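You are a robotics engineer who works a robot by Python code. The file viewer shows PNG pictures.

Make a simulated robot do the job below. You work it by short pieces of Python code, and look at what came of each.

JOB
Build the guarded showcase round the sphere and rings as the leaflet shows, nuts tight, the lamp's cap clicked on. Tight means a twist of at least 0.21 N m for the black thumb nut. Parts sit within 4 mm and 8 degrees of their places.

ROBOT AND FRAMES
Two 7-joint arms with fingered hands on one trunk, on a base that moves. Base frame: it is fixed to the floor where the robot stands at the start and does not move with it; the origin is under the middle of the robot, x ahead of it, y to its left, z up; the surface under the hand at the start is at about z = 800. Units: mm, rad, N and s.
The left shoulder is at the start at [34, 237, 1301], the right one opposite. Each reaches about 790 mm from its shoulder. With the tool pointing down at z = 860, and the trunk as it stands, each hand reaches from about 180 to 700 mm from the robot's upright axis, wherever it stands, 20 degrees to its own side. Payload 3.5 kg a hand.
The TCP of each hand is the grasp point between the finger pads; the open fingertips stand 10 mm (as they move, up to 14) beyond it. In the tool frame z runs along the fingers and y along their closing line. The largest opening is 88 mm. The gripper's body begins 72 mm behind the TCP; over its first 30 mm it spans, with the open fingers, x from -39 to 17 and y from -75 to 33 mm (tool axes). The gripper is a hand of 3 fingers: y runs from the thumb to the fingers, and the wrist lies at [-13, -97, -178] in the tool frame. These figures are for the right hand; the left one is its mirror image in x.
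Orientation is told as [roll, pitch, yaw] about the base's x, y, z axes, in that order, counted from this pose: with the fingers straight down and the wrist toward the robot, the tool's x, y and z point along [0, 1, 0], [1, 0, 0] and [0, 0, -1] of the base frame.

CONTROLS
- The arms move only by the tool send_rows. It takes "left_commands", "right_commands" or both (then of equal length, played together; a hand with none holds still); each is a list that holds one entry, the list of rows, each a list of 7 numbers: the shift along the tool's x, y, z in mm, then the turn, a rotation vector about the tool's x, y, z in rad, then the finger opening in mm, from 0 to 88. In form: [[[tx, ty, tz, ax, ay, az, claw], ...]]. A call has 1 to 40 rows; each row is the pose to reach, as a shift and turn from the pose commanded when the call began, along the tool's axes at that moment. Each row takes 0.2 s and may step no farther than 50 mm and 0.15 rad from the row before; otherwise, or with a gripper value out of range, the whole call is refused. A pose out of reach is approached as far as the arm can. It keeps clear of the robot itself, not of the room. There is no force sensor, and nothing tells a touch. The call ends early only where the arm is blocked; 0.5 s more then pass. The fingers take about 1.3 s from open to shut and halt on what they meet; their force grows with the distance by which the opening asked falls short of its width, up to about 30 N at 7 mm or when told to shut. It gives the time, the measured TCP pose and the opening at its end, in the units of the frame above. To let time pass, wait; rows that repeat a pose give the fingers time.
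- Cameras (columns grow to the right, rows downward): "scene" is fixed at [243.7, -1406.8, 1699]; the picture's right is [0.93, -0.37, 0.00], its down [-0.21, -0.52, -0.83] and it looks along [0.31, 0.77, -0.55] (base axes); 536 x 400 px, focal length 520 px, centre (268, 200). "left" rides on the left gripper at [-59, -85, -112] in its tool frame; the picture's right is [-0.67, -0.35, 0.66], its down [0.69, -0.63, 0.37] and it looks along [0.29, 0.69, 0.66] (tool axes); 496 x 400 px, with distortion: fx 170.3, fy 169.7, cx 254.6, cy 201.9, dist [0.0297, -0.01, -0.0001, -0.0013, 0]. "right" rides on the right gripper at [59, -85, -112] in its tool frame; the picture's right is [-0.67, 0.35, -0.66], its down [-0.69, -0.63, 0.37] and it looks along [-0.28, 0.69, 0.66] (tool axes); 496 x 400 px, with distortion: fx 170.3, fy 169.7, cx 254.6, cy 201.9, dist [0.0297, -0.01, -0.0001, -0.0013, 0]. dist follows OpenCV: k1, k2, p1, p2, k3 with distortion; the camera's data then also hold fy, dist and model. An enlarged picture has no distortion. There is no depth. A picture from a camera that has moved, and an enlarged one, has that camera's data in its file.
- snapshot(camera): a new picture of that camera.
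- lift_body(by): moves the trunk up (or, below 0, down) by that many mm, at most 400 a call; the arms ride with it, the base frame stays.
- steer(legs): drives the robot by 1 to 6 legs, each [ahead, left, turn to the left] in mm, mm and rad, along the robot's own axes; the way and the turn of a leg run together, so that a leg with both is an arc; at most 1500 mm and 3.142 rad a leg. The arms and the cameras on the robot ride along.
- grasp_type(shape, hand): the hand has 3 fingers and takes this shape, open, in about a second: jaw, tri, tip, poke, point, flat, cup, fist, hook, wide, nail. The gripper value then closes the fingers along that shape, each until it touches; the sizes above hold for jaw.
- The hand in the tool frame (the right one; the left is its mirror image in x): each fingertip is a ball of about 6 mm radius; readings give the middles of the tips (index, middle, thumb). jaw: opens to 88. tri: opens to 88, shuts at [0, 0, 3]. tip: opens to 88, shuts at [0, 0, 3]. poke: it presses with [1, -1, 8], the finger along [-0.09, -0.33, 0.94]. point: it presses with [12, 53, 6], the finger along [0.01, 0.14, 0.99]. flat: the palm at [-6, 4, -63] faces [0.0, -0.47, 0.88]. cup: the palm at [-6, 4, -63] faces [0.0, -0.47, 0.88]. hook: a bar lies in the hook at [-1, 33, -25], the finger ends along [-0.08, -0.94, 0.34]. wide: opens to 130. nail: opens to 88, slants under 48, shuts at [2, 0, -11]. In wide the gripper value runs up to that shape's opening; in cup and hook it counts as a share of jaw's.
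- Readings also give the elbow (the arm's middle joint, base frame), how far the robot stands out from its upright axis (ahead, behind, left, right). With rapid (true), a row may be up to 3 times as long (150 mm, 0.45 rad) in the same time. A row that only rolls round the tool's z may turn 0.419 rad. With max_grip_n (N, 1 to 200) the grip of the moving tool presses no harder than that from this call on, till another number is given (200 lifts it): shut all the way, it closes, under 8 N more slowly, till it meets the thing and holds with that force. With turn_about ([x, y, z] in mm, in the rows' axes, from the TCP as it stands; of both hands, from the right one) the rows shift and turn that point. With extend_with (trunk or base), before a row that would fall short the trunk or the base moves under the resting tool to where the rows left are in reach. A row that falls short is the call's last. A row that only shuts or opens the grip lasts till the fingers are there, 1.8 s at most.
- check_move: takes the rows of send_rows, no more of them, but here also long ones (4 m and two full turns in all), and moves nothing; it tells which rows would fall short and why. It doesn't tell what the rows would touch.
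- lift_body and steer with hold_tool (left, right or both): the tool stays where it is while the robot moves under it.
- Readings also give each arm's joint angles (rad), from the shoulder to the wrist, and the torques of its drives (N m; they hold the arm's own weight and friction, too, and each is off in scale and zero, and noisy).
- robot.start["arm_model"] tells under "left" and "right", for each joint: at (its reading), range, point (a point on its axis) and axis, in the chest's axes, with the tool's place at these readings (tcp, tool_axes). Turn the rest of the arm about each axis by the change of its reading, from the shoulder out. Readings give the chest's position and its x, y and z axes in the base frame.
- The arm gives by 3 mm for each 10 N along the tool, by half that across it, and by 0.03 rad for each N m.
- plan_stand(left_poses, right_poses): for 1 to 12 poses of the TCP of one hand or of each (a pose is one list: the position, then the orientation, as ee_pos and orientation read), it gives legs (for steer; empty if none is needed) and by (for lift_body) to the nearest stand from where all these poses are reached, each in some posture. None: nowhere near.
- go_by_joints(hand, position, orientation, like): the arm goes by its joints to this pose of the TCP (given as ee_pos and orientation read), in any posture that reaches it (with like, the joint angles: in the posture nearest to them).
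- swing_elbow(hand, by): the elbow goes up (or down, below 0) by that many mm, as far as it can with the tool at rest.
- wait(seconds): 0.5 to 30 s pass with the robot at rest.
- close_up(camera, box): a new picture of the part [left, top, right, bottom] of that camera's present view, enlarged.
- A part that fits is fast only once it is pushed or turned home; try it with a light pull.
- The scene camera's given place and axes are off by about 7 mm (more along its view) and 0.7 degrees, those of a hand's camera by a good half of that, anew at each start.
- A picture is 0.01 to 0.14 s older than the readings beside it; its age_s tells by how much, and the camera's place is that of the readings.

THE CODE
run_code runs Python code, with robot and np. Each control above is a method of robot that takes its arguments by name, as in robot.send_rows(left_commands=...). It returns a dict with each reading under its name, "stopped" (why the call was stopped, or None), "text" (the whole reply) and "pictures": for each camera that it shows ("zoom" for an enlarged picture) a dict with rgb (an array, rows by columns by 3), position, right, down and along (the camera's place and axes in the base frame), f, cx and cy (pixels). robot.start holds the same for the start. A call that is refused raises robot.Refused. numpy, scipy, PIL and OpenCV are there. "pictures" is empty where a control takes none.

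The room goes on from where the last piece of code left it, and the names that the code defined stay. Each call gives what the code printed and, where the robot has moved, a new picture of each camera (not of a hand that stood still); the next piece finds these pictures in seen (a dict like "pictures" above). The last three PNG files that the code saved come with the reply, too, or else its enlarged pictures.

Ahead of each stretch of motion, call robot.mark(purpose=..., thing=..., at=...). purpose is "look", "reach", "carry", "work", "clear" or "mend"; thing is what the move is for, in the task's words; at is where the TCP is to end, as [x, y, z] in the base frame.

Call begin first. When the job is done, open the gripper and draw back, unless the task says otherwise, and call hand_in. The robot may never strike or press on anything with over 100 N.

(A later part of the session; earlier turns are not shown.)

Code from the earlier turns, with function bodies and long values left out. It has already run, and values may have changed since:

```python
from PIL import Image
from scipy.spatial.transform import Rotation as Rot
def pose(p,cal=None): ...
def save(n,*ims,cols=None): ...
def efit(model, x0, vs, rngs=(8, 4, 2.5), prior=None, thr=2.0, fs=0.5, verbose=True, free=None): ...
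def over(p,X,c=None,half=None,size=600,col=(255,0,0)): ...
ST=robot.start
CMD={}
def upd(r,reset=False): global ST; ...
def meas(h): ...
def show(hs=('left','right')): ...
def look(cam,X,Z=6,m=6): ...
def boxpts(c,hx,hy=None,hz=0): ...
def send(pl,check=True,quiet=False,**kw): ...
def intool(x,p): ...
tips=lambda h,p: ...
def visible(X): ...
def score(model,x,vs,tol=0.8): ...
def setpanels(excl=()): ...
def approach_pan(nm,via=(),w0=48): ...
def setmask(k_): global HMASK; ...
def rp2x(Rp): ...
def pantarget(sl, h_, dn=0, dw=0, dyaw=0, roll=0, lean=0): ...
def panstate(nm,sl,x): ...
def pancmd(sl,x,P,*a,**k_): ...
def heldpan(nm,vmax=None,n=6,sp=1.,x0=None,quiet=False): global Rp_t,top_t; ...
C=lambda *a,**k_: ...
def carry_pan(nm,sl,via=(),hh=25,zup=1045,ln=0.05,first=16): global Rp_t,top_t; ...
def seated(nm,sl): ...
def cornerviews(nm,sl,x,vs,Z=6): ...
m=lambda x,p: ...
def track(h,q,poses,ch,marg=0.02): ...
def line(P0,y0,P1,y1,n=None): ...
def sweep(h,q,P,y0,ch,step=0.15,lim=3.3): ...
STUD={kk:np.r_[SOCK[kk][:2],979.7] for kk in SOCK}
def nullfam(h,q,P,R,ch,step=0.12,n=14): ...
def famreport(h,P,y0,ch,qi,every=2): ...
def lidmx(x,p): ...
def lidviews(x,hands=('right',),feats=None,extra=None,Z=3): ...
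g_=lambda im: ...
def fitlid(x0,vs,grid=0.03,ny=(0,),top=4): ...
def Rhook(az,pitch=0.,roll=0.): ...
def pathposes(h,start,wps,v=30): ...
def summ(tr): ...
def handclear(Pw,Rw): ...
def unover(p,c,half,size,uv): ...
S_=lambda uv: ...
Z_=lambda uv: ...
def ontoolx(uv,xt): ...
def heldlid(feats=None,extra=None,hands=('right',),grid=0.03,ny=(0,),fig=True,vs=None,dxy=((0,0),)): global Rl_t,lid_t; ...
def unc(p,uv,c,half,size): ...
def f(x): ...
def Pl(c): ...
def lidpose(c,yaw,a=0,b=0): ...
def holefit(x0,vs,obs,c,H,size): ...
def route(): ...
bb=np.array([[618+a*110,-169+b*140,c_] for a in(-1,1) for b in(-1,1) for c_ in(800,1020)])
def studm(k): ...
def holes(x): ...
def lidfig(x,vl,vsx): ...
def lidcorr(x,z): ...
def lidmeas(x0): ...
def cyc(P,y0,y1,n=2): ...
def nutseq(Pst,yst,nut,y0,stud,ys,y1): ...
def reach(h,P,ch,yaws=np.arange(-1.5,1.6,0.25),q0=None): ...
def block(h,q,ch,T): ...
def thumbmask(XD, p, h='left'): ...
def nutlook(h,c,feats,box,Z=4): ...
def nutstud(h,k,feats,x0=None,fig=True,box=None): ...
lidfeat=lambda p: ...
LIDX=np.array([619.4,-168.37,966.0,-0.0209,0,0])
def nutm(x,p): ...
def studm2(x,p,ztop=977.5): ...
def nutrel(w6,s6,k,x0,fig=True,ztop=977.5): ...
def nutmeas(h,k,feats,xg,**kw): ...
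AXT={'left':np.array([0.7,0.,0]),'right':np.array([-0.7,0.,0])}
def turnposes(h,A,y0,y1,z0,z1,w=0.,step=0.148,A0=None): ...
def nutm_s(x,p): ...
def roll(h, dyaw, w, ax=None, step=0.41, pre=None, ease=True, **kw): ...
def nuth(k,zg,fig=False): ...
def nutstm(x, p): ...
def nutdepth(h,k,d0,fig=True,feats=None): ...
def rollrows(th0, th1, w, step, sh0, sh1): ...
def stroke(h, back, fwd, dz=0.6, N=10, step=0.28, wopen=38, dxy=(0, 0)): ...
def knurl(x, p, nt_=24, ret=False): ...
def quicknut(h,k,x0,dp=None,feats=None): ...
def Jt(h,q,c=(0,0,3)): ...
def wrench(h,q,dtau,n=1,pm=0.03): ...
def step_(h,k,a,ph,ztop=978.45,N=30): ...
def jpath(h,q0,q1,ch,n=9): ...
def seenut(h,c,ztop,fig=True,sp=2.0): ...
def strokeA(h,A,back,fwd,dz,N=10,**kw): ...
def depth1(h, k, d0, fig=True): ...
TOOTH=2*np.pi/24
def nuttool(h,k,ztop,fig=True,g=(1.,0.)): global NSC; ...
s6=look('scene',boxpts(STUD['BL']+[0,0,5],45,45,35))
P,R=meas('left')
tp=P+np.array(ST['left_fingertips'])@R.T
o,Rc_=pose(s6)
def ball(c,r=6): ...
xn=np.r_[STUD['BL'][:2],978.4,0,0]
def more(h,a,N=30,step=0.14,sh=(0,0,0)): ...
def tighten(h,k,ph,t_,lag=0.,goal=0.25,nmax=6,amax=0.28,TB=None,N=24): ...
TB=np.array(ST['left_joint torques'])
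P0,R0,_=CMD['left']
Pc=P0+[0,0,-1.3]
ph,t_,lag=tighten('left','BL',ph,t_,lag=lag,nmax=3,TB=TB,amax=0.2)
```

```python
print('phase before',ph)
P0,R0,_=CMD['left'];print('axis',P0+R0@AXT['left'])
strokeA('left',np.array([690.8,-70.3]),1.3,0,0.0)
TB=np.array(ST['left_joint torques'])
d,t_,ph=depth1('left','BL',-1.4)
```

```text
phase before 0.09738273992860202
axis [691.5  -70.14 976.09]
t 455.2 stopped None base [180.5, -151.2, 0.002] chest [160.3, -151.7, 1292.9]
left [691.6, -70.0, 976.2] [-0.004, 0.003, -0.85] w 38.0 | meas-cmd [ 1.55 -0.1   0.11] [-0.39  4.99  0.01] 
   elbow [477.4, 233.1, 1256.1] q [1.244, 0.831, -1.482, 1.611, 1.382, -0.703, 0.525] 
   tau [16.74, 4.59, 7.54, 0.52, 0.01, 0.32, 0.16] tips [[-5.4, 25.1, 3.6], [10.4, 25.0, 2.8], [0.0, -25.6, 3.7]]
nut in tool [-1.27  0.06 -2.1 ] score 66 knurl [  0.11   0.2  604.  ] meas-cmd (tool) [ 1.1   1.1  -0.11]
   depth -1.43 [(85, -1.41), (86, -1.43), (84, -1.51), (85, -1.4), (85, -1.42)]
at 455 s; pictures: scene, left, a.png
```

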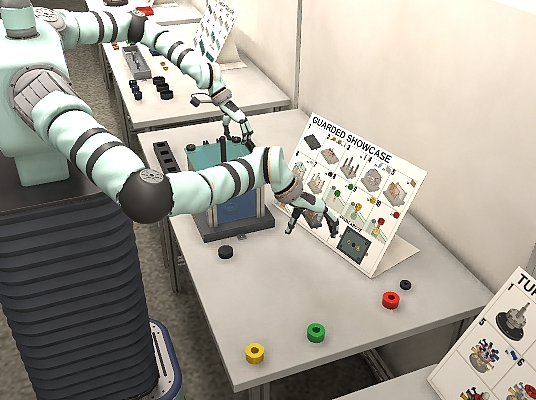

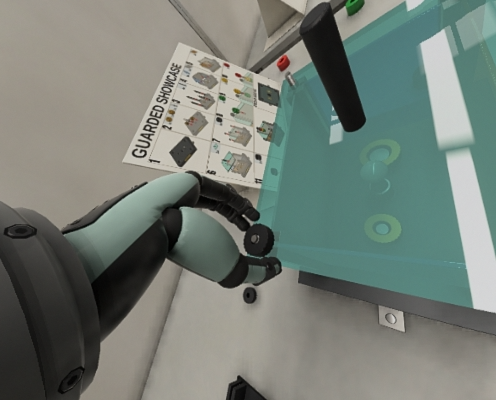

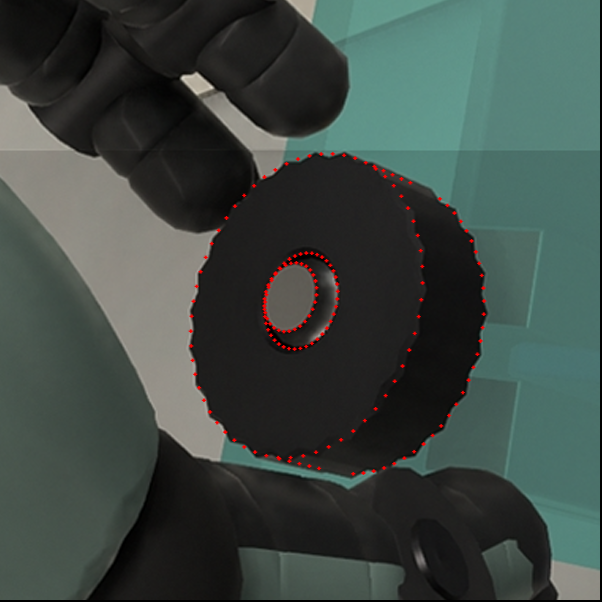

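```python
P0,R0,_=CMD['left'];Pc=P0+R0@[-0.8,0,0]
send({'left':[(Pc,R0,34.)]},quiet=True);send({'left':[(Pc,R0,0.)]},max_grip_n=24,quiet=True)
t_,ph,xq,wq=nuttool('left','BL',978.4)
ph,t_,lag=tighten('left','BL',ph,t_,nmax=4,TB=TB,amax=0.2)
```

```text
nut in tool [ 0.26  1.41 -2.51] score 49 knurl [  0.12   0.2  387.  ] meas-cmd (tool) [ 0.38 -0.5   0.19]
yaw -1.05 defl -0 tau [17.11, 4.95, 7.41, -0.2, -0.19, 0.33, 0.22] tips [[-2.4, 11.6, 3.1], [8.7, 12.1, 3.2], [-2.1, -12.7, 2.1]] None
nut in tool [ 2.37  1.94 -1.6 ] score 24 knurl [ -0.11   0.12 284.  ] meas-cmd (tool) [-0.4   0.02 -0.71]
   step 0.20 lag +-0.035 = -0.035  twist by lag -0.13 wrench [ 1.57  0.65  0.86  0.    0.   -0.13]
yaw -1.25 defl -0 tau [17.4, 8.7, 6.43, -1.92, -0.59, -1.38, 0.01] tips [[-4.6, 4.0, 0.7], [8.1, 2.9, 2.5], [-9.6, 8.5, -5.9]] None
nut in tool [ 3.31 -5.85 -2.15] score 34 knurl [ -0.1    0.16 469.  ] meas-cmd (tool) [-1.97  2.25 -0.18]
   step 0.20 lag +-0.047 = -0.082  twist by lag -0.20 wrench [  0.23 -12.17  -4.65   0.01  -0.     0.09]
at 459 s; pictures: scene, left, a.png
```

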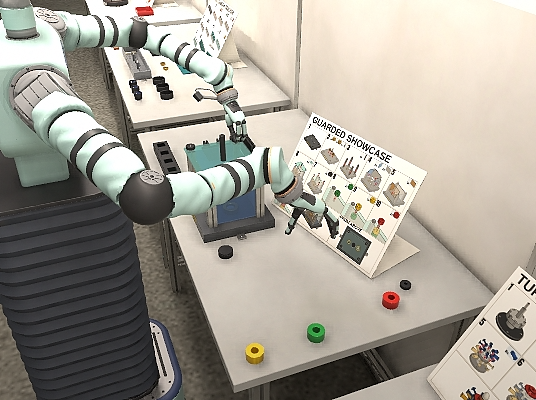

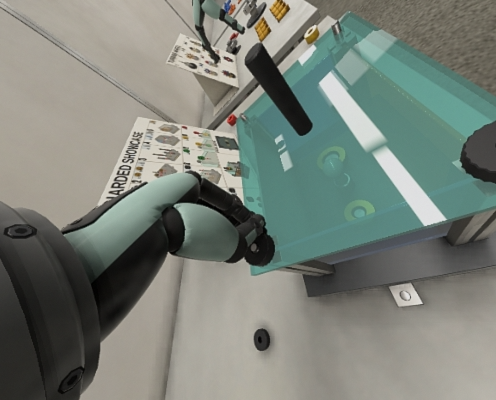

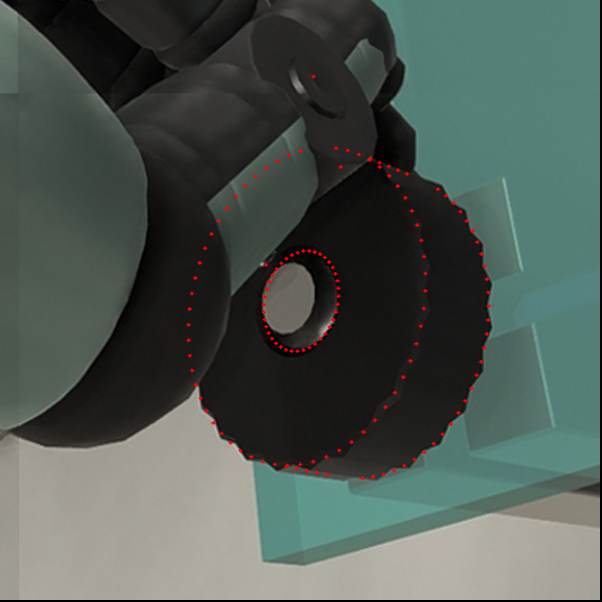

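```python
import glob,os
fs=sorted(glob.glob('*_zoom.png'),key=lambda f:int(f.split('_')[0]));print(len(fs),fs[-14:])
ims=[np.array(Image.open(f).convert('RGB')) for f in fs[-12:]]
save('a.png',*ims,cols=4)
```

```text
0 []
Traceback (most recent call last):
  File "code264", line 4, in <module>
    save('a.png',*ims,cols=4)
    ~~~~^^^^^^^^^^^^^^^^^^^^^
  File "code9", line 20, in save
    h=max(i.shape[0] for i in ims);w=max(i.shape[1] for i in ims)
ValueError: max() iterable argument is empty
at 459 s; pictures: none, as the robot has not moved
```

```python
s6=look('scene',boxpts(STUD['BL']+[0,0,5],45,45,35));P,R=meas('left');tp=P+np.array(ST['left_fingertips'])@R.T
o,Rc_=pose(s6);im1=over(s6,np.vstack([ball(c) for c in tp]+[visible(nutm(xn,s6)[0])]),c=STUD['BL']+[0,0,0],half=85,size=900);print(tp)
w6=look('left',boxpts(STUD['BL']+[0,0,10],45,45,30),Z=6);w6['dp']=np.zeros(6);o,Rc_=pose(w6)
save('a.png',im1,over(w6,np.vstack([ball(c) for c in tp]),c=STUD['BL']+[0,0,0],half=260,size=900));show(('left',))
```

```text
[[686.29 -77.65 975.64]
 [697.99 -72.61 973.77]
 [682.99 -83.46 982.29]]
t 459.0 stopped None base [180.6, -151.4, 0.002] chest [160.5, -155.2, 1293.2]
left [689.4, -72.4, 976.3] [-0.005, -0.005, -1.25] w 3.9 | meas-cmd [-1.16 -2.75  0.21] [-6.32  3.17 -0.01] 
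   elbow [477.9, 224.7, 1239.1] q [1.19, 0.787, -1.374, 1.442, 1.946, -0.805, -0.326] 
   tau [17.4, 8.7, 6.43, -1.92, -0.59, -1.38, 0.01] tips [[-4.6, 4.0, 0.7], [8.1, 2.9, 2.5], [-9.6, 8.5, -5.9]]
at 459 s; pictures: a.png
```

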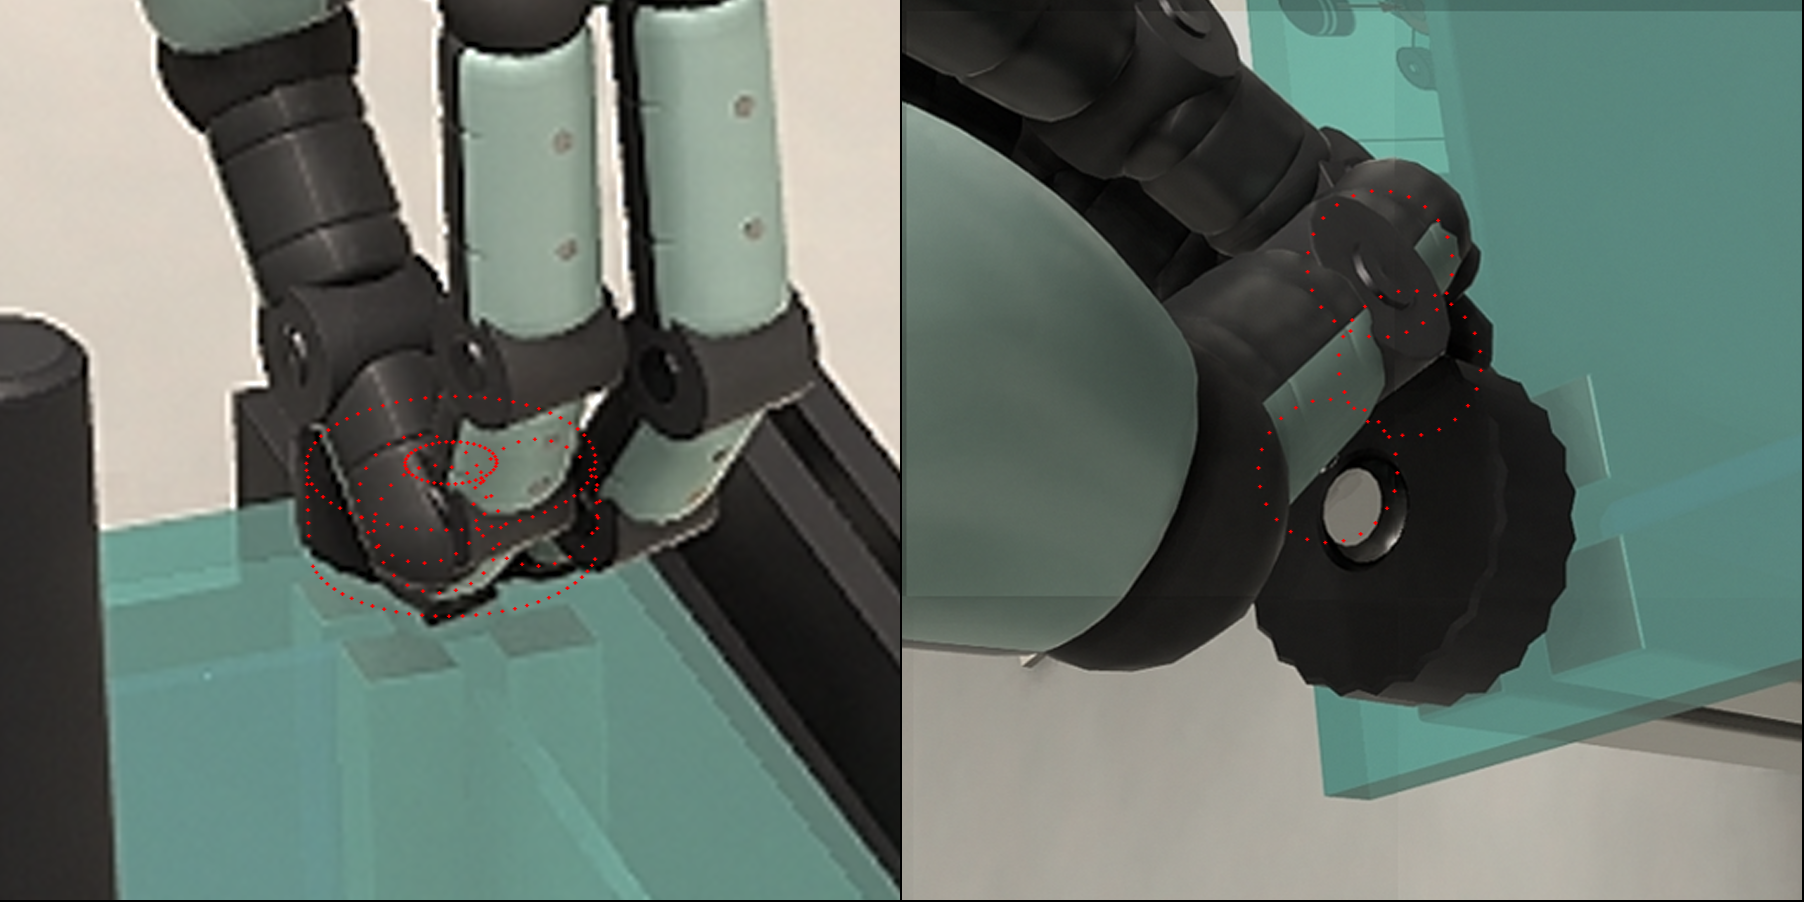

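```python
robot.mark(purpose='mend',thing='thumb nut',at=[690.5,-70.2,976.5])
P0,R0,_=CMD['left'];e=meas('left')[0]-P0
send({'left':[(P0+[e[0]*0.3,e[1]*0.3,3],R0,10.),(P0+[0,0,6],R0,24.),(P0+[0,0,7],R0,38.),(P0+[0,0,3],R0,40.),(P0+[0,0,0.3],R0,38.)]})
TB=np.array(ST['left_joint torques'])
d,t_,ph=depth1('left','BL',-1.4)
```

```text
5 rows
t 460.5 stopped None base [180.5, -151.4, 0.002] chest [156.5, -161.1, 1293.3]
left [686.4, -84.2, 987.9] [-0.006, -0.011, -1.247] w 42.4 | meas-cmd [ -4.16 -14.55  11.51] [-12.33   2.21   2.97] 
   elbow [480.5, 223.5, 1244.1] q [1.203, 0.785, -1.368, 1.449, 1.955, -0.81, -0.307] 
   tau [6.63, 18.68, -5.24, -9.42, -3.04, -5.63, -0.87] tips [[-5.2, 25.1, 3.2], [9.1, 24.7, 3.1], [-5.7, -12.8, 0.9]]
nut in tool [ 0.63 -5.14  9.54] score 9 knurl [ -0.02   0.08 130.  ] meas-cmd (tool) [ -8.64  12.6  -11.32]
   depth -2.07 [(11, -2.07), (11, -2.05), (10, -2.02), (9, -0.9), (11, -0.25)]
at 461 s; pictures: scene, left, a.png
```

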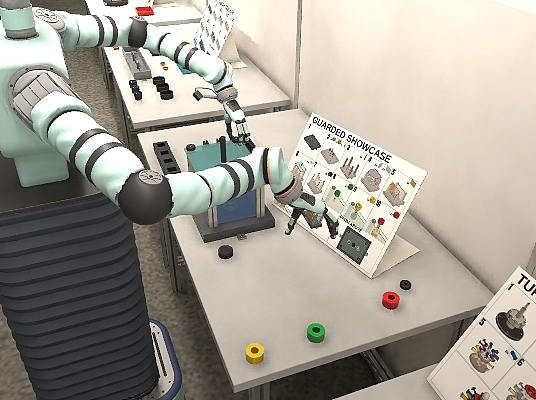

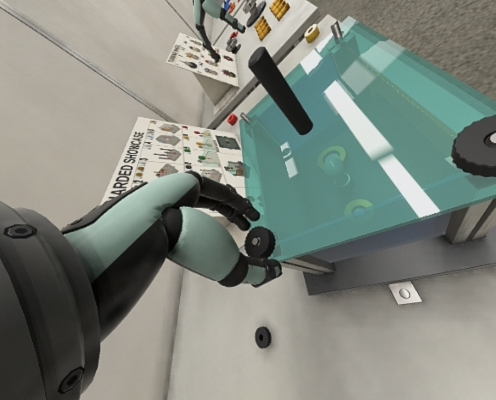

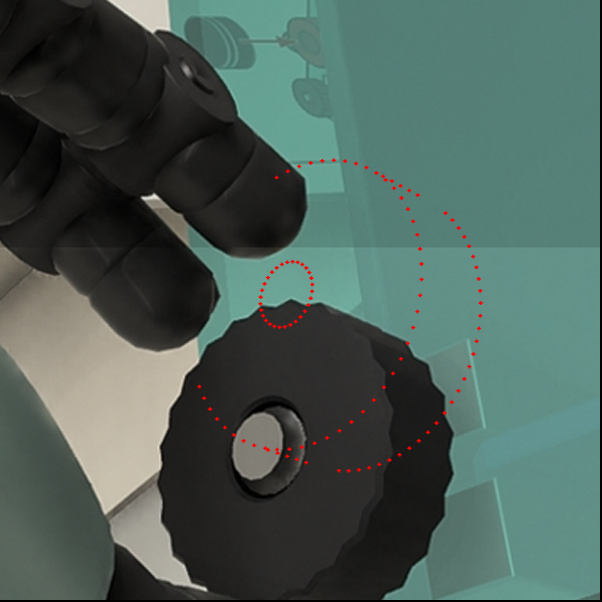

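```python
r=robot.snapshot(camera='left');print(r['text'][:600]);print(r['pictures']['left']['position'])
print(wrench('left',ST['left_joint angles'],np.array(ST['left_joint torques'])-[17.3,4.8,7.5,0.2,-0.1,0.6,0.13],pm=0.3))
P,R=CMD['left'][:2];print('camera by cmd',P+R@[-59,-85,-112])
sv=look('scene',np.vstack([bb,[618,-169,1100]]));save('b.png',over(sv,visible(lidmx(LIDX,sv)[0]),c=LIDX[:3],half=300,size=900),over(sv,visible(nutm(xn,sv)[0]),c=STUD['BL'],half=90,size=900))
```

```text
taken
[ 605.8  -10.5 1090.5]
(array([  8.51, -31.96,  13.11,  -0.04,  -0.85,   0.97]), array([1.29, 1.5 , 1.36, 0.23, 0.25, 0.17]))
camera by cmd [ 607.77   -7.59 1088.39]
at 461 s; pictures: b.png
```

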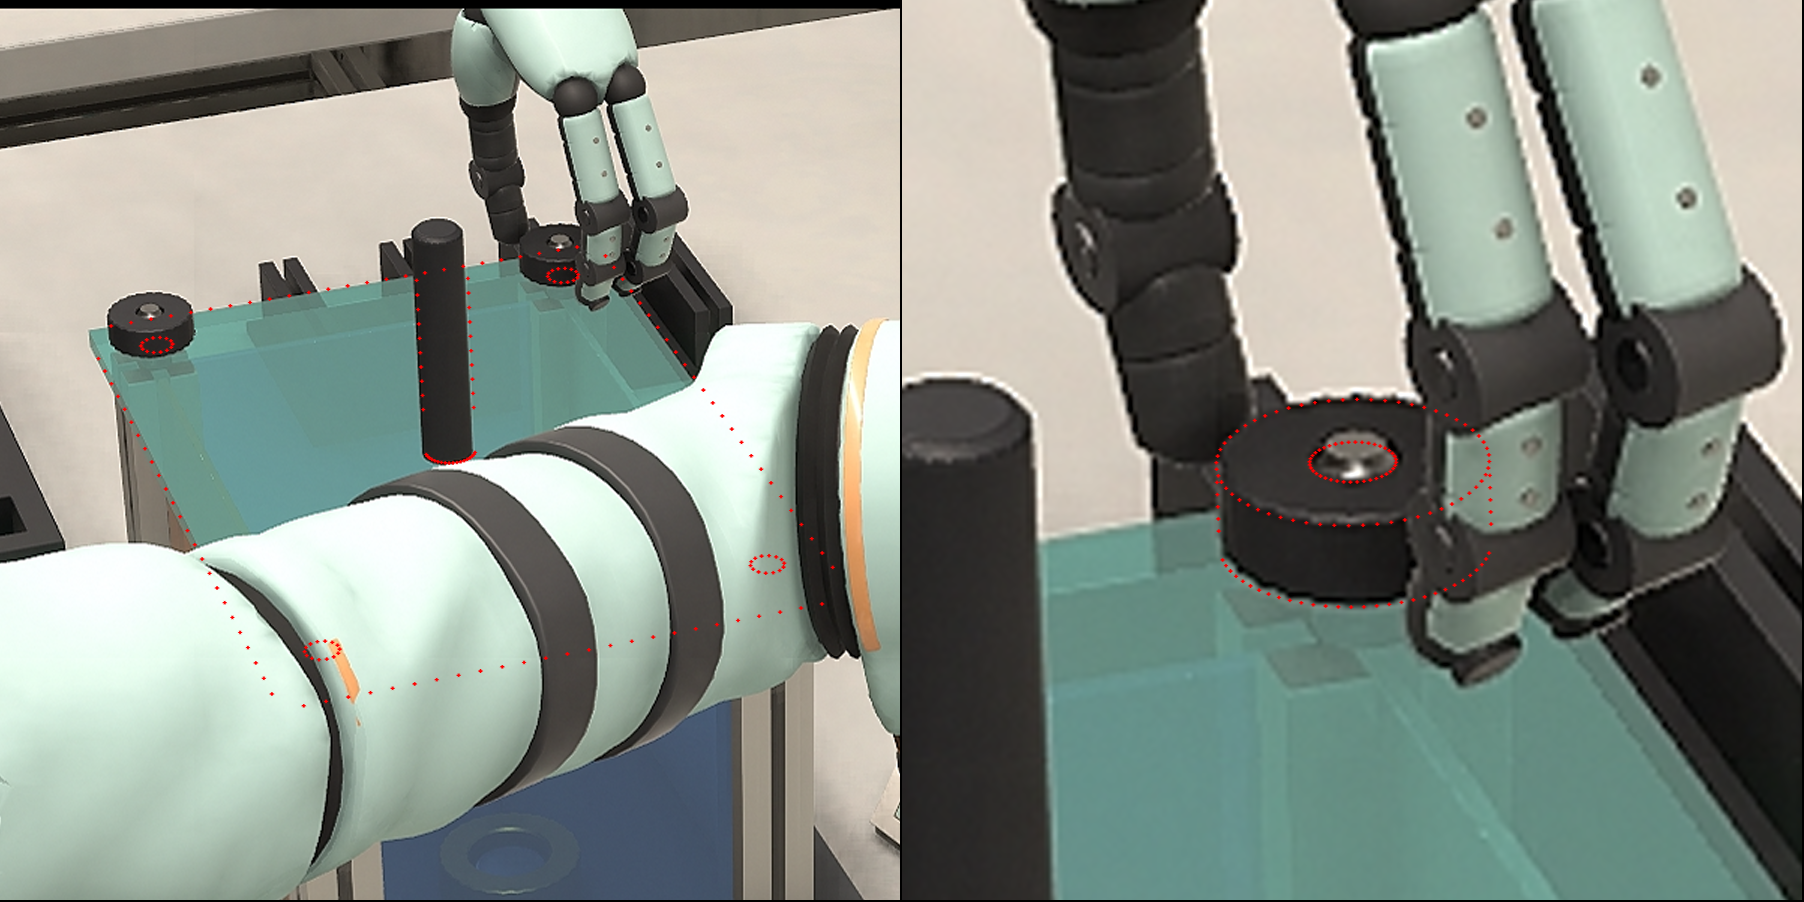

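```python
upd(robot.wait(seconds=0.5));show(('left',));TB=np.array(ST['left_joint torques'])
d,t_,ph=depth1('left','BL',-1.4)
```

```text
t 461.9 stopped None base [180.5, -151.2, 0.002] chest [161.3, -153.6, 1292.9]
left [689.2, -69.8, 977.6] [-0.003, -0.001, -1.249] w 37.7 | meas-cmd [-1.36 -0.15  1.21] [-1.9   2.53  1.  ] 
   elbow [478.3, 228.2, 1239.7] q [1.194, 0.791, -1.374, 1.443, 1.943, -0.81, -0.318] 
   tau [18.34, 4.94, 7.99, 0.61, 0.02, 0.51, 0.15] tips [[-5.2, 25.1, 3.2], [9.1, 24.7, 3.1], [1.1, -26.4, 3.7]]
nut in tool [ 2.17  1.11 -0.71] score 58 knurl [ -0.1    0.18 593.  ] meas-cmd (tool) [-1.34 -0.28 -1.2 ]
   depth -1.53 [(75, -1.48), (73, -1.48), (76, -1.53), (76, -1.52), (75, -1.49)]
at 462 s; pictures: scene, a.png
```

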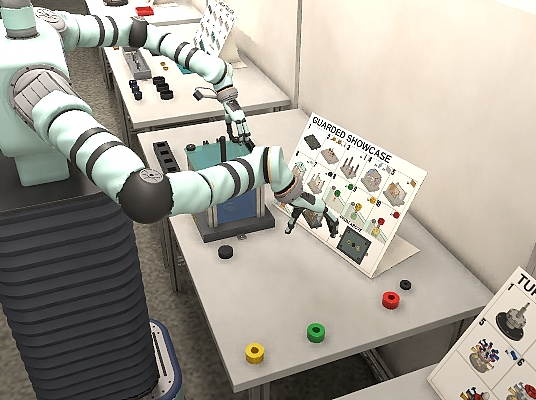

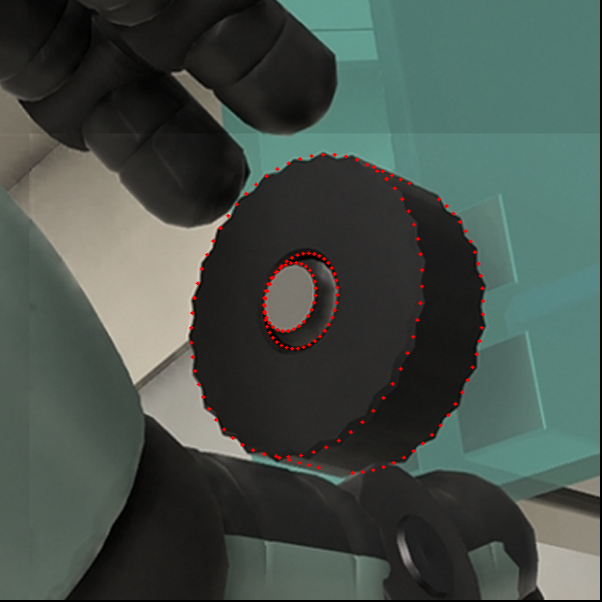

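```python
robot.mark(purpose='work',thing='thumb nut',at=[692,-69.5,976.4])
P0,R0,_=CMD['left'];Pc=P0+R0@[2.2,0.3,0.3]
send({'left':[(Pc,R0,35.)]},quiet=True)
t_,ph,xq,wq=nuttool('left','BL',978.4,fig=False)
send({'left':[(Pc,R0,13.5)]},max_grip_n=30)
t_,ph,xq,wq=nuttool('left','BL',978.4)
```

```text
nut in tool [-1.47 -0.51 -1.6 ] score 65 knurl [ -0.1    0.17 580.  ] meas-cmd (tool) [-0.22  1.15 -0.7 ]
1 rows
t 463.9 stopped None base [180.5, -151.2, 0.002] chest [161.3, -153.1, 1292.9]
left [694.2, -69.6, 976.4] [-0.003, -0.001, -1.249] w 16.8 | meas-cmd [ 1.46 -0.36  0.31] [-1.9   2.53  1.  ] 
   elbow [477.3, 222.7, 1239.6] q [1.192, 0.784, -1.368, 1.428, 1.953, -0.817, -0.333] 
   tau [19.16, 3.16, 8.44, 1.06, 0.33, 0.87, 0.17] tips [[-4.5, 16.2, 3.9], [9.8, 12.2, 1.3], [1.3, -16.8, 2.2]]
nut in tool [-2.37  0.3  -1.99] score 50 knurl [ -0.1    0.15 446.  ] meas-cmd (tool) [ 1.27  0.8  -0.31]
at 464 s; pictures: scene, left, a.png
```

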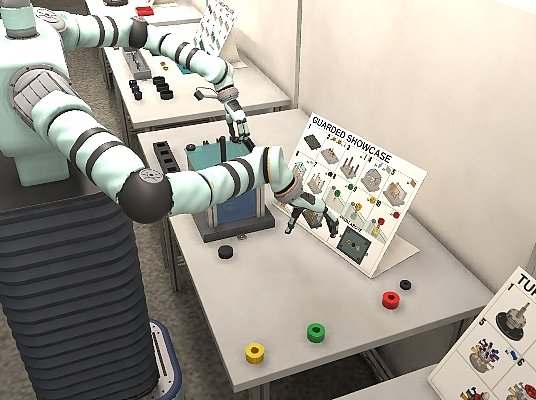

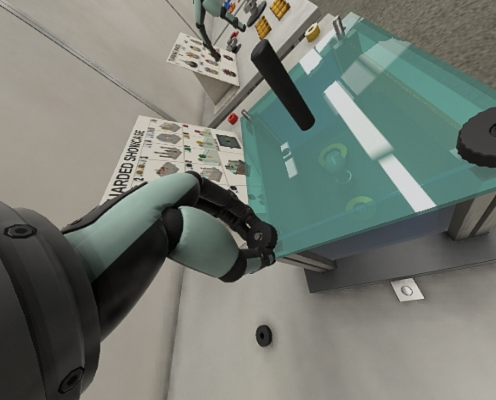

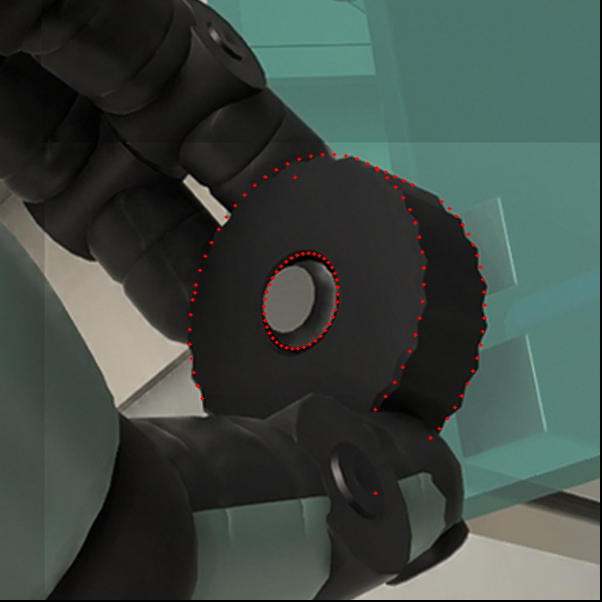

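```python
def more(h,a,N=30,step=0.14,sh=(0,0,0),w=None):
    ax=AXT[h];P0,R0,w0=CMD[h];w=w0 if w is None else w;n=int(np.ceil(a/step));sh=np.array(sh,float);rows=[[*map(float,sh*(i+1)/n),0,0,float(a*(i+1)/n),float(w)] for i in range(n)]
    r=robot.send_rows(**{h+'_commands':[rows]},turn_about=[float(v) for v in ax],max_grip_n=N);upd(r)
    R1=R0@Rot.from_rotvec([0,0,a]).as_matrix();CMD[h]=[P0+R0@(ax+sh)-R1@ax,R1,w]
    print('yaw',ST[h+'_orientation'][2],'defl %.0f'%(Rot.from_matrix(meas(h)[1]@R1.T).as_rotvec()[2]*1e3),'w',ST[h+'_width'],'tau',ST[h+'_joint torques'],'tips',ST[h+'_fingertips'],r['stopped'])
PICS=[]
def tstep(h,k,a=0.18,N=30,w=None,gain=0.5):
    global ph,t_,lag
    e=t_[0]-AXT[h][0];more(h,a,N=N,sh=(gain*e if abs(e)>0.7 else 0,0,0),w=w);t_,p1,xq,wq=nuttool(h,k,978.3,fig=False)
    dl=((p1-ph)+a+0.05)%TOOTH-0.05;lag+=dl;ph=p1;P,R=meas(h)
    PICS.append(over(wq,np.zeros((1,3))+xq[:3],c=P,half=200,size=480));save('a.png',*PICS[-4:])
    print('   step %.2f lag +%.3f = %.3f'%(a,dl,lag),'wrench',wrench(h,ST[h+'_joint angles'],np.array(ST[h+'_joint torques'])-TB)[0])
    tp=ST[h+'_fingertips'];return NSC[0]>30 and abs(t_[0]-AXT[h][0])<2.8 and min(tp[0][1],tp[1][1])>9.5
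AXT['left']=np.array([-0.6,0.5,0]);lag=0.;P,R=meas('left');PICS=[over(wq,np.zeros((1,3))+xq[:3],c=P,half=200,size=480)]
tstep('left','BL')
```

```text
yaw -1.428 defl 2 w 16.9 tau [17.02, 2.67, 6.0, 1.9, 0.51, -0.13, 0.26] tips [[-4.4, 13.7, 2.3], [9.1, 10.5, 1.1], [-0.7, -13.8, 2.1]] None
nut in tool [-2.6   0.95 -1.81] score 46 knurl [  0.1    0.17 380.  ] meas-cmd (tool) [ 2.08 -0.51 -0.4 ]
   step 0.18 lag +0.116 = 0.116 wrench [-5.21 -0.07  1.92  0.   -0.    0.06]
at 465 s; pictures: scene, left, a.png
```

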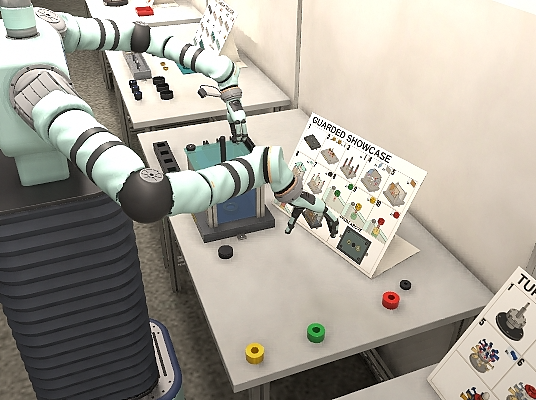

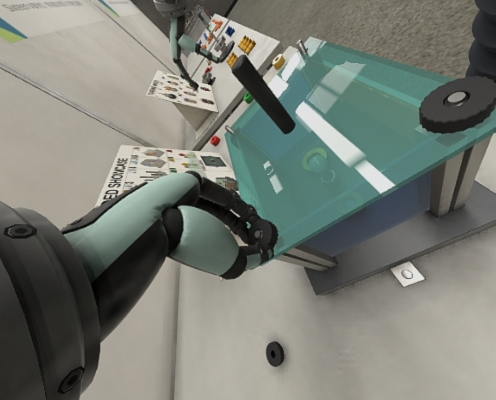

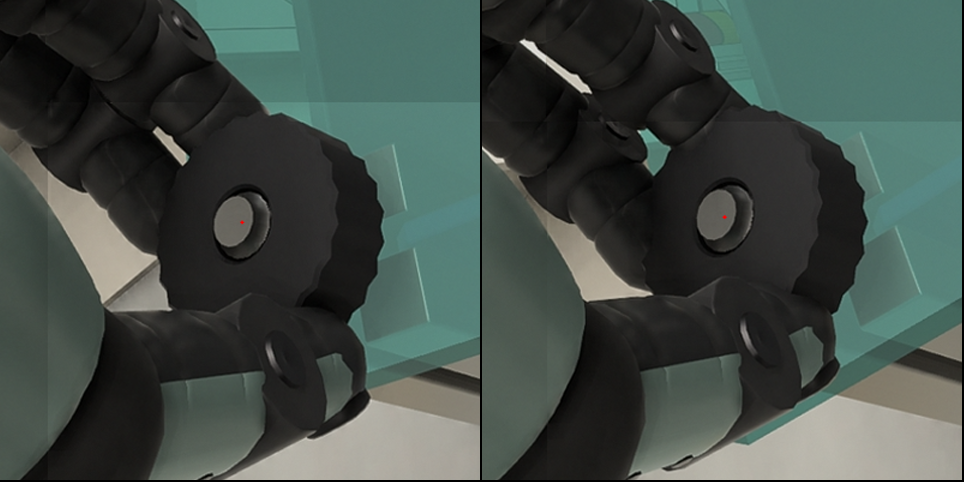

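```python
for i in range(2):
    ok=tstep('left','BL',gain=0.6)
    if NSC[0]<30 or abs(t_[0])>4: break
```

```text
yaw -1.606 defl 4 w 12.1 tau [17.35, 3.41, 6.3, 1.0, 0.22, 0.53, 0.12] tips [[-4.8, 13.1, 4.2], [9.4, 12.0, 3.6], [0.0, -16.6, 2.6]] None
nut in tool [ 2.43 -0.2  -1.99] score 44 knurl [  0.03   0.16 314.  ] meas-cmd (tool) [-1.82 -0.01 -0.21]
   step 0.18 lag +0.110 = 0.225 wrench [-0.82  2.6   3.55 -0.   -0.    0.05]
yaw -1.79 defl -0 w 11.9 tau [19.19, 4.46, 6.88, 1.17, -0.07, 0.55, 0.1] tips [[-5.3, 13.4, 4.0], [8.7, 12.2, 2.9], [-2.4, -15.4, 3.1]] None
nut in tool [-0.94  0.39 -2.1 ] score 40 knurl [  0.03   0.18 325.  ] meas-cmd (tool) [-0.78 -0.2  -0.11]
   step 0.18 lag +0.180 = 0.406 wrench [0.43 0.79 1.46 0.   0.   0.06]
at 467 s; pictures: scene, left, a.png
```

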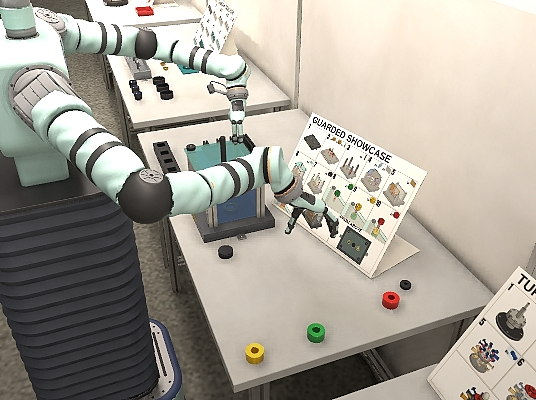

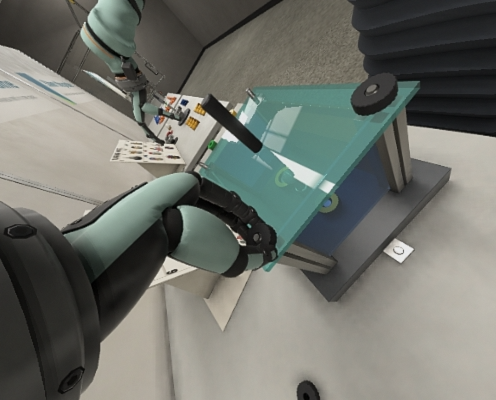

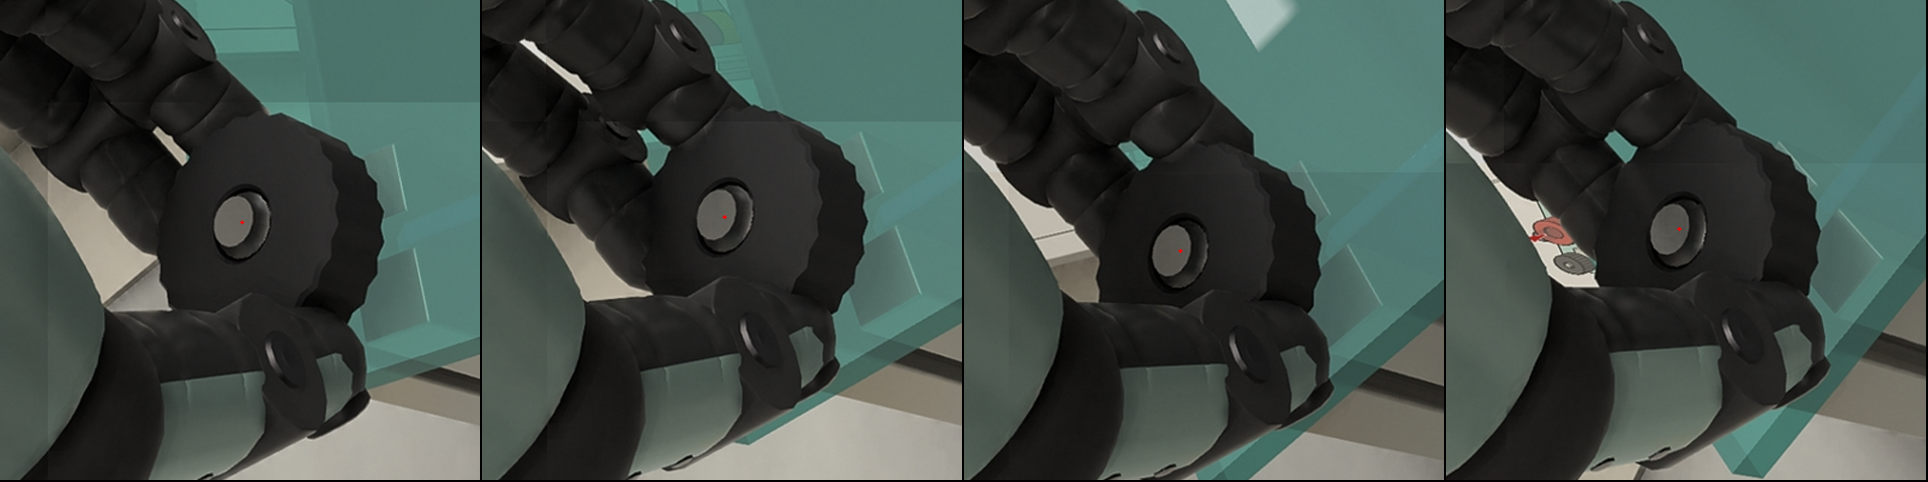

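```python
AXT['left']=np.array([0.0,0.5,0]);P0,R0,_=CMD['left'];print('axis',P0+R0@AXT['left'])
strokeA('left',np.array([690.8,-70.0]),1.1,0,-0.6)
TB=np.array(ST['left_joint torques']);d,t_,ph=depth1('left','BL',-1.45)
```

```text
axis [692.7  -70.55 976.09]
t 469.5 stopped None base [180.5, -151.2, 0.002] chest [162.3, -152.6, 1290.8]
left [690.7, -69.5, 980.1] [0.001, -0.002, -0.693] w 37.9 | meas-cmd [0.29 0.18 3.41] [-0.51 -2.18 -3.  ] 
   elbow [477.9, 231.6, 1260.9] q [1.272, 0.834, -1.518, 1.67, 1.189, -0.761, 0.888] 
   tau [17.22, 3.54, 8.03, 0.25, -0.15, 0.48, 0.17] tips [[-5.3, 24.6, 3.0], [10.1, 25.2, 3.1], [-0.4, -25.8, 2.3]]
nut in tool [-1.87  0.51  1.85] score 66 knurl [  0.04   0.2  608.  ] meas-cmd (tool) [ 0.33  0.11 -3.4 ]
   depth -1.58 [(81, -1.58), (81, -1.58), (78, -1.4), (80, -1.57), (80, -1.42)]
at 470 s; pictures: scene, left, a.png
```

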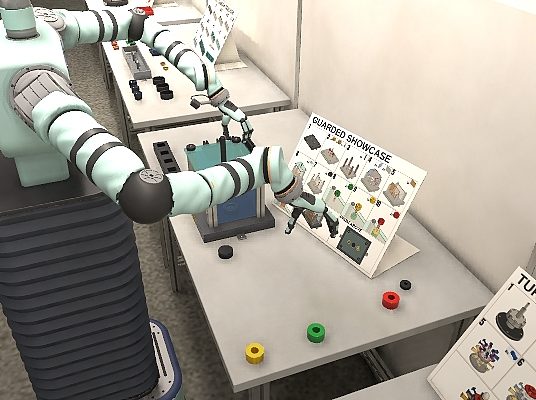

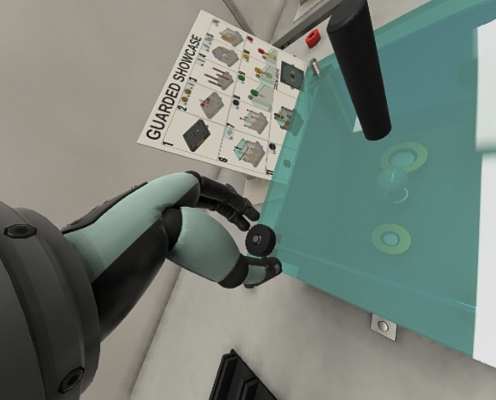

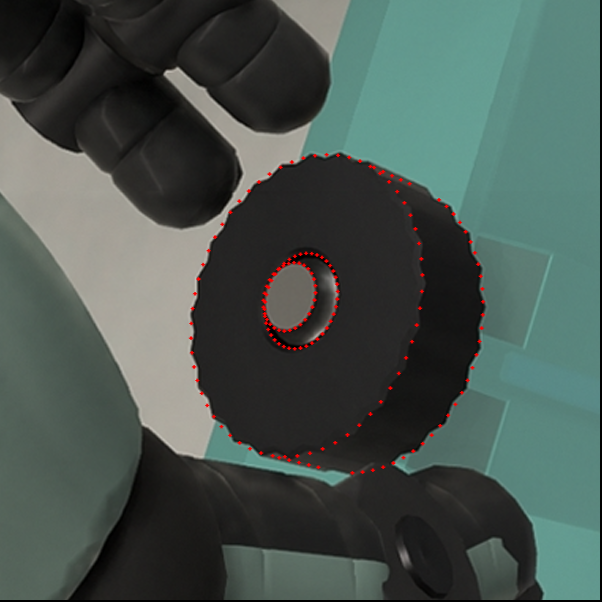

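```python
r=robot.swing_elbow(hand='left',by=-85);upd(r);show(('left',));print(r['text'][:200])
def nuttool(h,k,ztop,fig=True,g=(1.,0.)):
    w6=look(h,boxpts(STUD[k]+[0,0,0],28,28,18),Z=6);w6['dp']=np.zeros(6);P,R=meas(h);c=[]
    zt=ztop+0.5*(P[2]-CMD[h][0][2])   # height: mean of the reading and the command
    for a in(-6,-3,0,3,6):
        for b in(-4.5,-1.5,1.5,4.5):
            try: y=efit(nutm,np.r_[(P+R@[a,b,0])[:2],zt,0,0],[w6],prior=[4,4,0,0,0],rngs=(12,7,4,2.5),verbose=False);c.append((score(nutm,y,[w6]),y))
            except Exception: pass
    sc,x=max(c,key=lambda r:r[0]);kn=knurl(x,w6);global NSC;NSC=(sc,kn[1])
    xf=efit(nutm,x,[w6],prior=[4,4,4,0,0],rngs=(3,2),verbose=False)
    print('nut in tool',intool(x,w6)[0],'free depth',intool(xf,w6)[0],'score',sc,'knurl',np.round(kn,3),'meas-cmd (tool)',R.T@(P-CMD[h][0]))
    if fig: save('a.png',over(w6,np.vstack([visible(nutm(x,w6)[0]),tips(h,w6)]),c=x[:3],half=190,size=600))
    return intool(x,w6)[0],kn[0],x,w6
t_,ph,xq,wq=nuttool('left','BL',978.3)
s6=look('scene',boxpts(STUD['BL']+[0,0,5],45,45,35));P,R=meas('left');tp=P+np.array(ST['left_fingertips'])@R.T
o,Rc_=pose(s6);save('b.png',over(s6,np.vstack([ball(c) for c in tp]+[visible(nutm(xn,s6)[0])]),c=STUD['BL']+[0,0,0],half=85,size=800));print(tp)
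```

```text
t 470.5 stopped None base [180.5, -151.2, 0.002] chest [162.1, -152.7, 1290.7]
left [690.4, -69.5, 979.8] [-0.001, 0.0, -0.695] w 37.9 | meas-cmd [-0.01  0.18  3.11] [-0.77  0.64 -5.  ] 
   elbow [451.6, 232.3, 1179.8] q [0.941, 0.74, -1.044, 1.662, 1.211, -1.094, 0.703] 
   tau [17.22, 4.53, 7.42, 1.81, -0.19, 0.47, 0.16] tips [[-5.3, 24.6, 3.0], [10.1, 25.2, 3.1], [-0.4, -25.8, 2.3]]
t: 470.5
left_ee_pos: [690.4, -69.5, 979.8]
left_orientation: [-0.001, 0.0, -0.695]
left_width: 37.9
left_shape: jaw
left_fingertips: [[-5.3, 24.6, 3.0], [10.1, 25.2, 3.1], [-0.4, -25.8, 2.3]]
left_jo
nut in tool [-0.8  -0.25 -0.05] free depth [-0.7  -0.11  0.15] score 68 knurl [  0.04   0.2  582.  ] meas-cmd (tool) [ 0.13 -0.13 -3.11]
[[705.9  -89.33 976.81]
 [716.22 -77.88 976.69]
 [670.33 -53.29 977.5 ]]
at 471 s; pictures: scene, a.png, b.png
```

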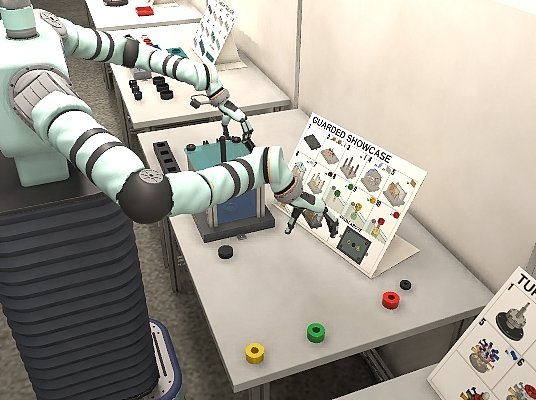

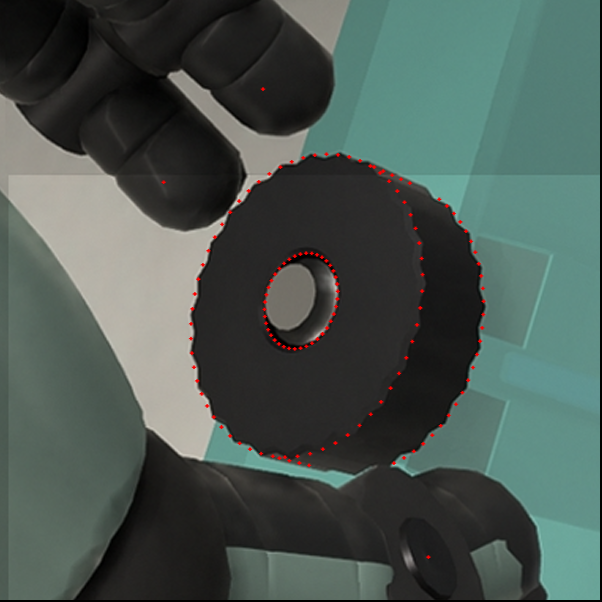

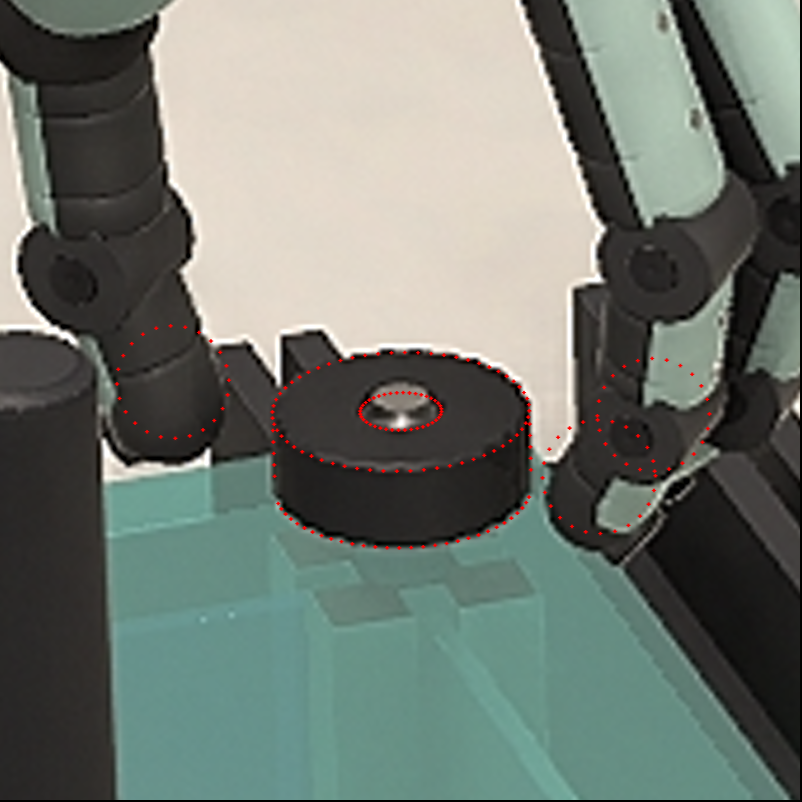

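```python
def nuttool(h,k,ztop,fig=True,g=(1.,0.)):
    w6=look(h,boxpts(STUD[k]+[0,0,0],28,28,18),Z=6);w6['dp']=np.zeros(6);P,R=meas(h);c=[]
    zt=ztop+0.8*(P[2]-CMD[h][0][2])   # height mostly from the command: the reading is noisy
    for a in(-6,-3,0,3,6):
        for b in(-4.5,-1.5,1.5,4.5):
            try: y=efit(nutm,np.r_[(P+R@[a,b,0])[:2],zt,0,0],[w6],prior=[4,4,0,0,0],rngs=(12,7,4,2.5),verbose=False);c.append((score(nutm,y,[w6]),y))
            except Exception: pass
    sc,x=max(c,key=lambda r:r[0]);kn=knurl(x,w6);global NSC;NSC=(sc,kn[1]);t=intool(x,w6)[0]
    print('nut in tool',t,'score',sc,'knurl',np.round(kn,3),'tip radii',np.linalg.norm(np.array(ST[h+'_fingertips'])[:,:2]-t[:2],axis=1).round(1))
    if fig: save('a.png',over(w6,np.vstack([visible(nutm(x,w6)[0]),tips(h,w6)]),c=x[:3],half=190,size=600))
    return t,kn[0],x,w6
TB=np.array(ST['left_joint torques']);AXT['left']=np.array([-0.5,0.,0])
P0,R0,_=CMD['left'];send({'left':[(P0,R0,0.)]},max_grip_n=18)
t_,ph,xq,wq=nuttool('left','BL',978.3,fig=False);lag=0.;PICS=[over(wq,np.zeros((1,3))+xq[:3],c=meas('left')[0],half=200,size=480)]
for i in range(2):
    if not tstep('left','BL',N=18,gain=0.4): break
```

```text
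1 rows
t 471.9 stopped None base [180.5, -151.2, 0.002] chest [162.1, -152.7, 1290.8]
left [690.1, -69.6, 977.1] [0.001, -0.002, -0.695] w 22.2 | meas-cmd [-0.31  0.08  0.41] [-0.51 -2.18 -5.  ] 
   elbow [449.7, 233.5, 1176.1] q [0.939, 0.742, -1.047, 1.663, 1.204, -1.091, 0.707] 
   tau [17.43, 4.17, 8.24, 1.83, -0.2, 0.47, 0.1] tips [[-5.1, 17.0, 3.3], [9.9, 15.7, 3.2], [-0.8, -16.4, 1.2]]
nut in tool [ 0.11  0.38 -1.52] score 42 knurl [  0.03   0.15 372.  ] tip radii [17.4 18.2 16.8]
yaw -0.869 defl 1 w 20.8 tau [16.45, 3.72, 7.53, 1.91, -0.2, 0.44, 0.09] tips [[-3.2, 17.7, 3.7], [9.7, 13.9, 2.8], [-3.0, -15.6, 1.9]] None
nut in tool [-0.9   0.34 -1.54] score 42 knurl [  0.04   0.17 348.  ] tip radii [17.5 17.2 16.1]
   step 0.18 lag +0.188 = 0.188 wrench [-0.13  0.64  0.94  0.    0.    0.09]
yaw -1.046 defl 4 w 19.4 tau [15.09, 3.39, 6.79, 2.72, 0.21, 0.58, 0.18] tips [[-3.2, 17.7, 3.7], [9.5, 13.6, 2.7], [-1.4, -16.8, 2.6]] None
nut in tool [-0.7   0.77 -1.53] score 44 knurl [  0.03   0.19 380.  ] tip radii [17.1 16.4 17.6]
   step 0.18 lag +0.167 = 0.355 wrench [-2.46  1.01  1.89 -0.   -0.    0.06]
at 474 s; pictures: scene, left, a.png
```

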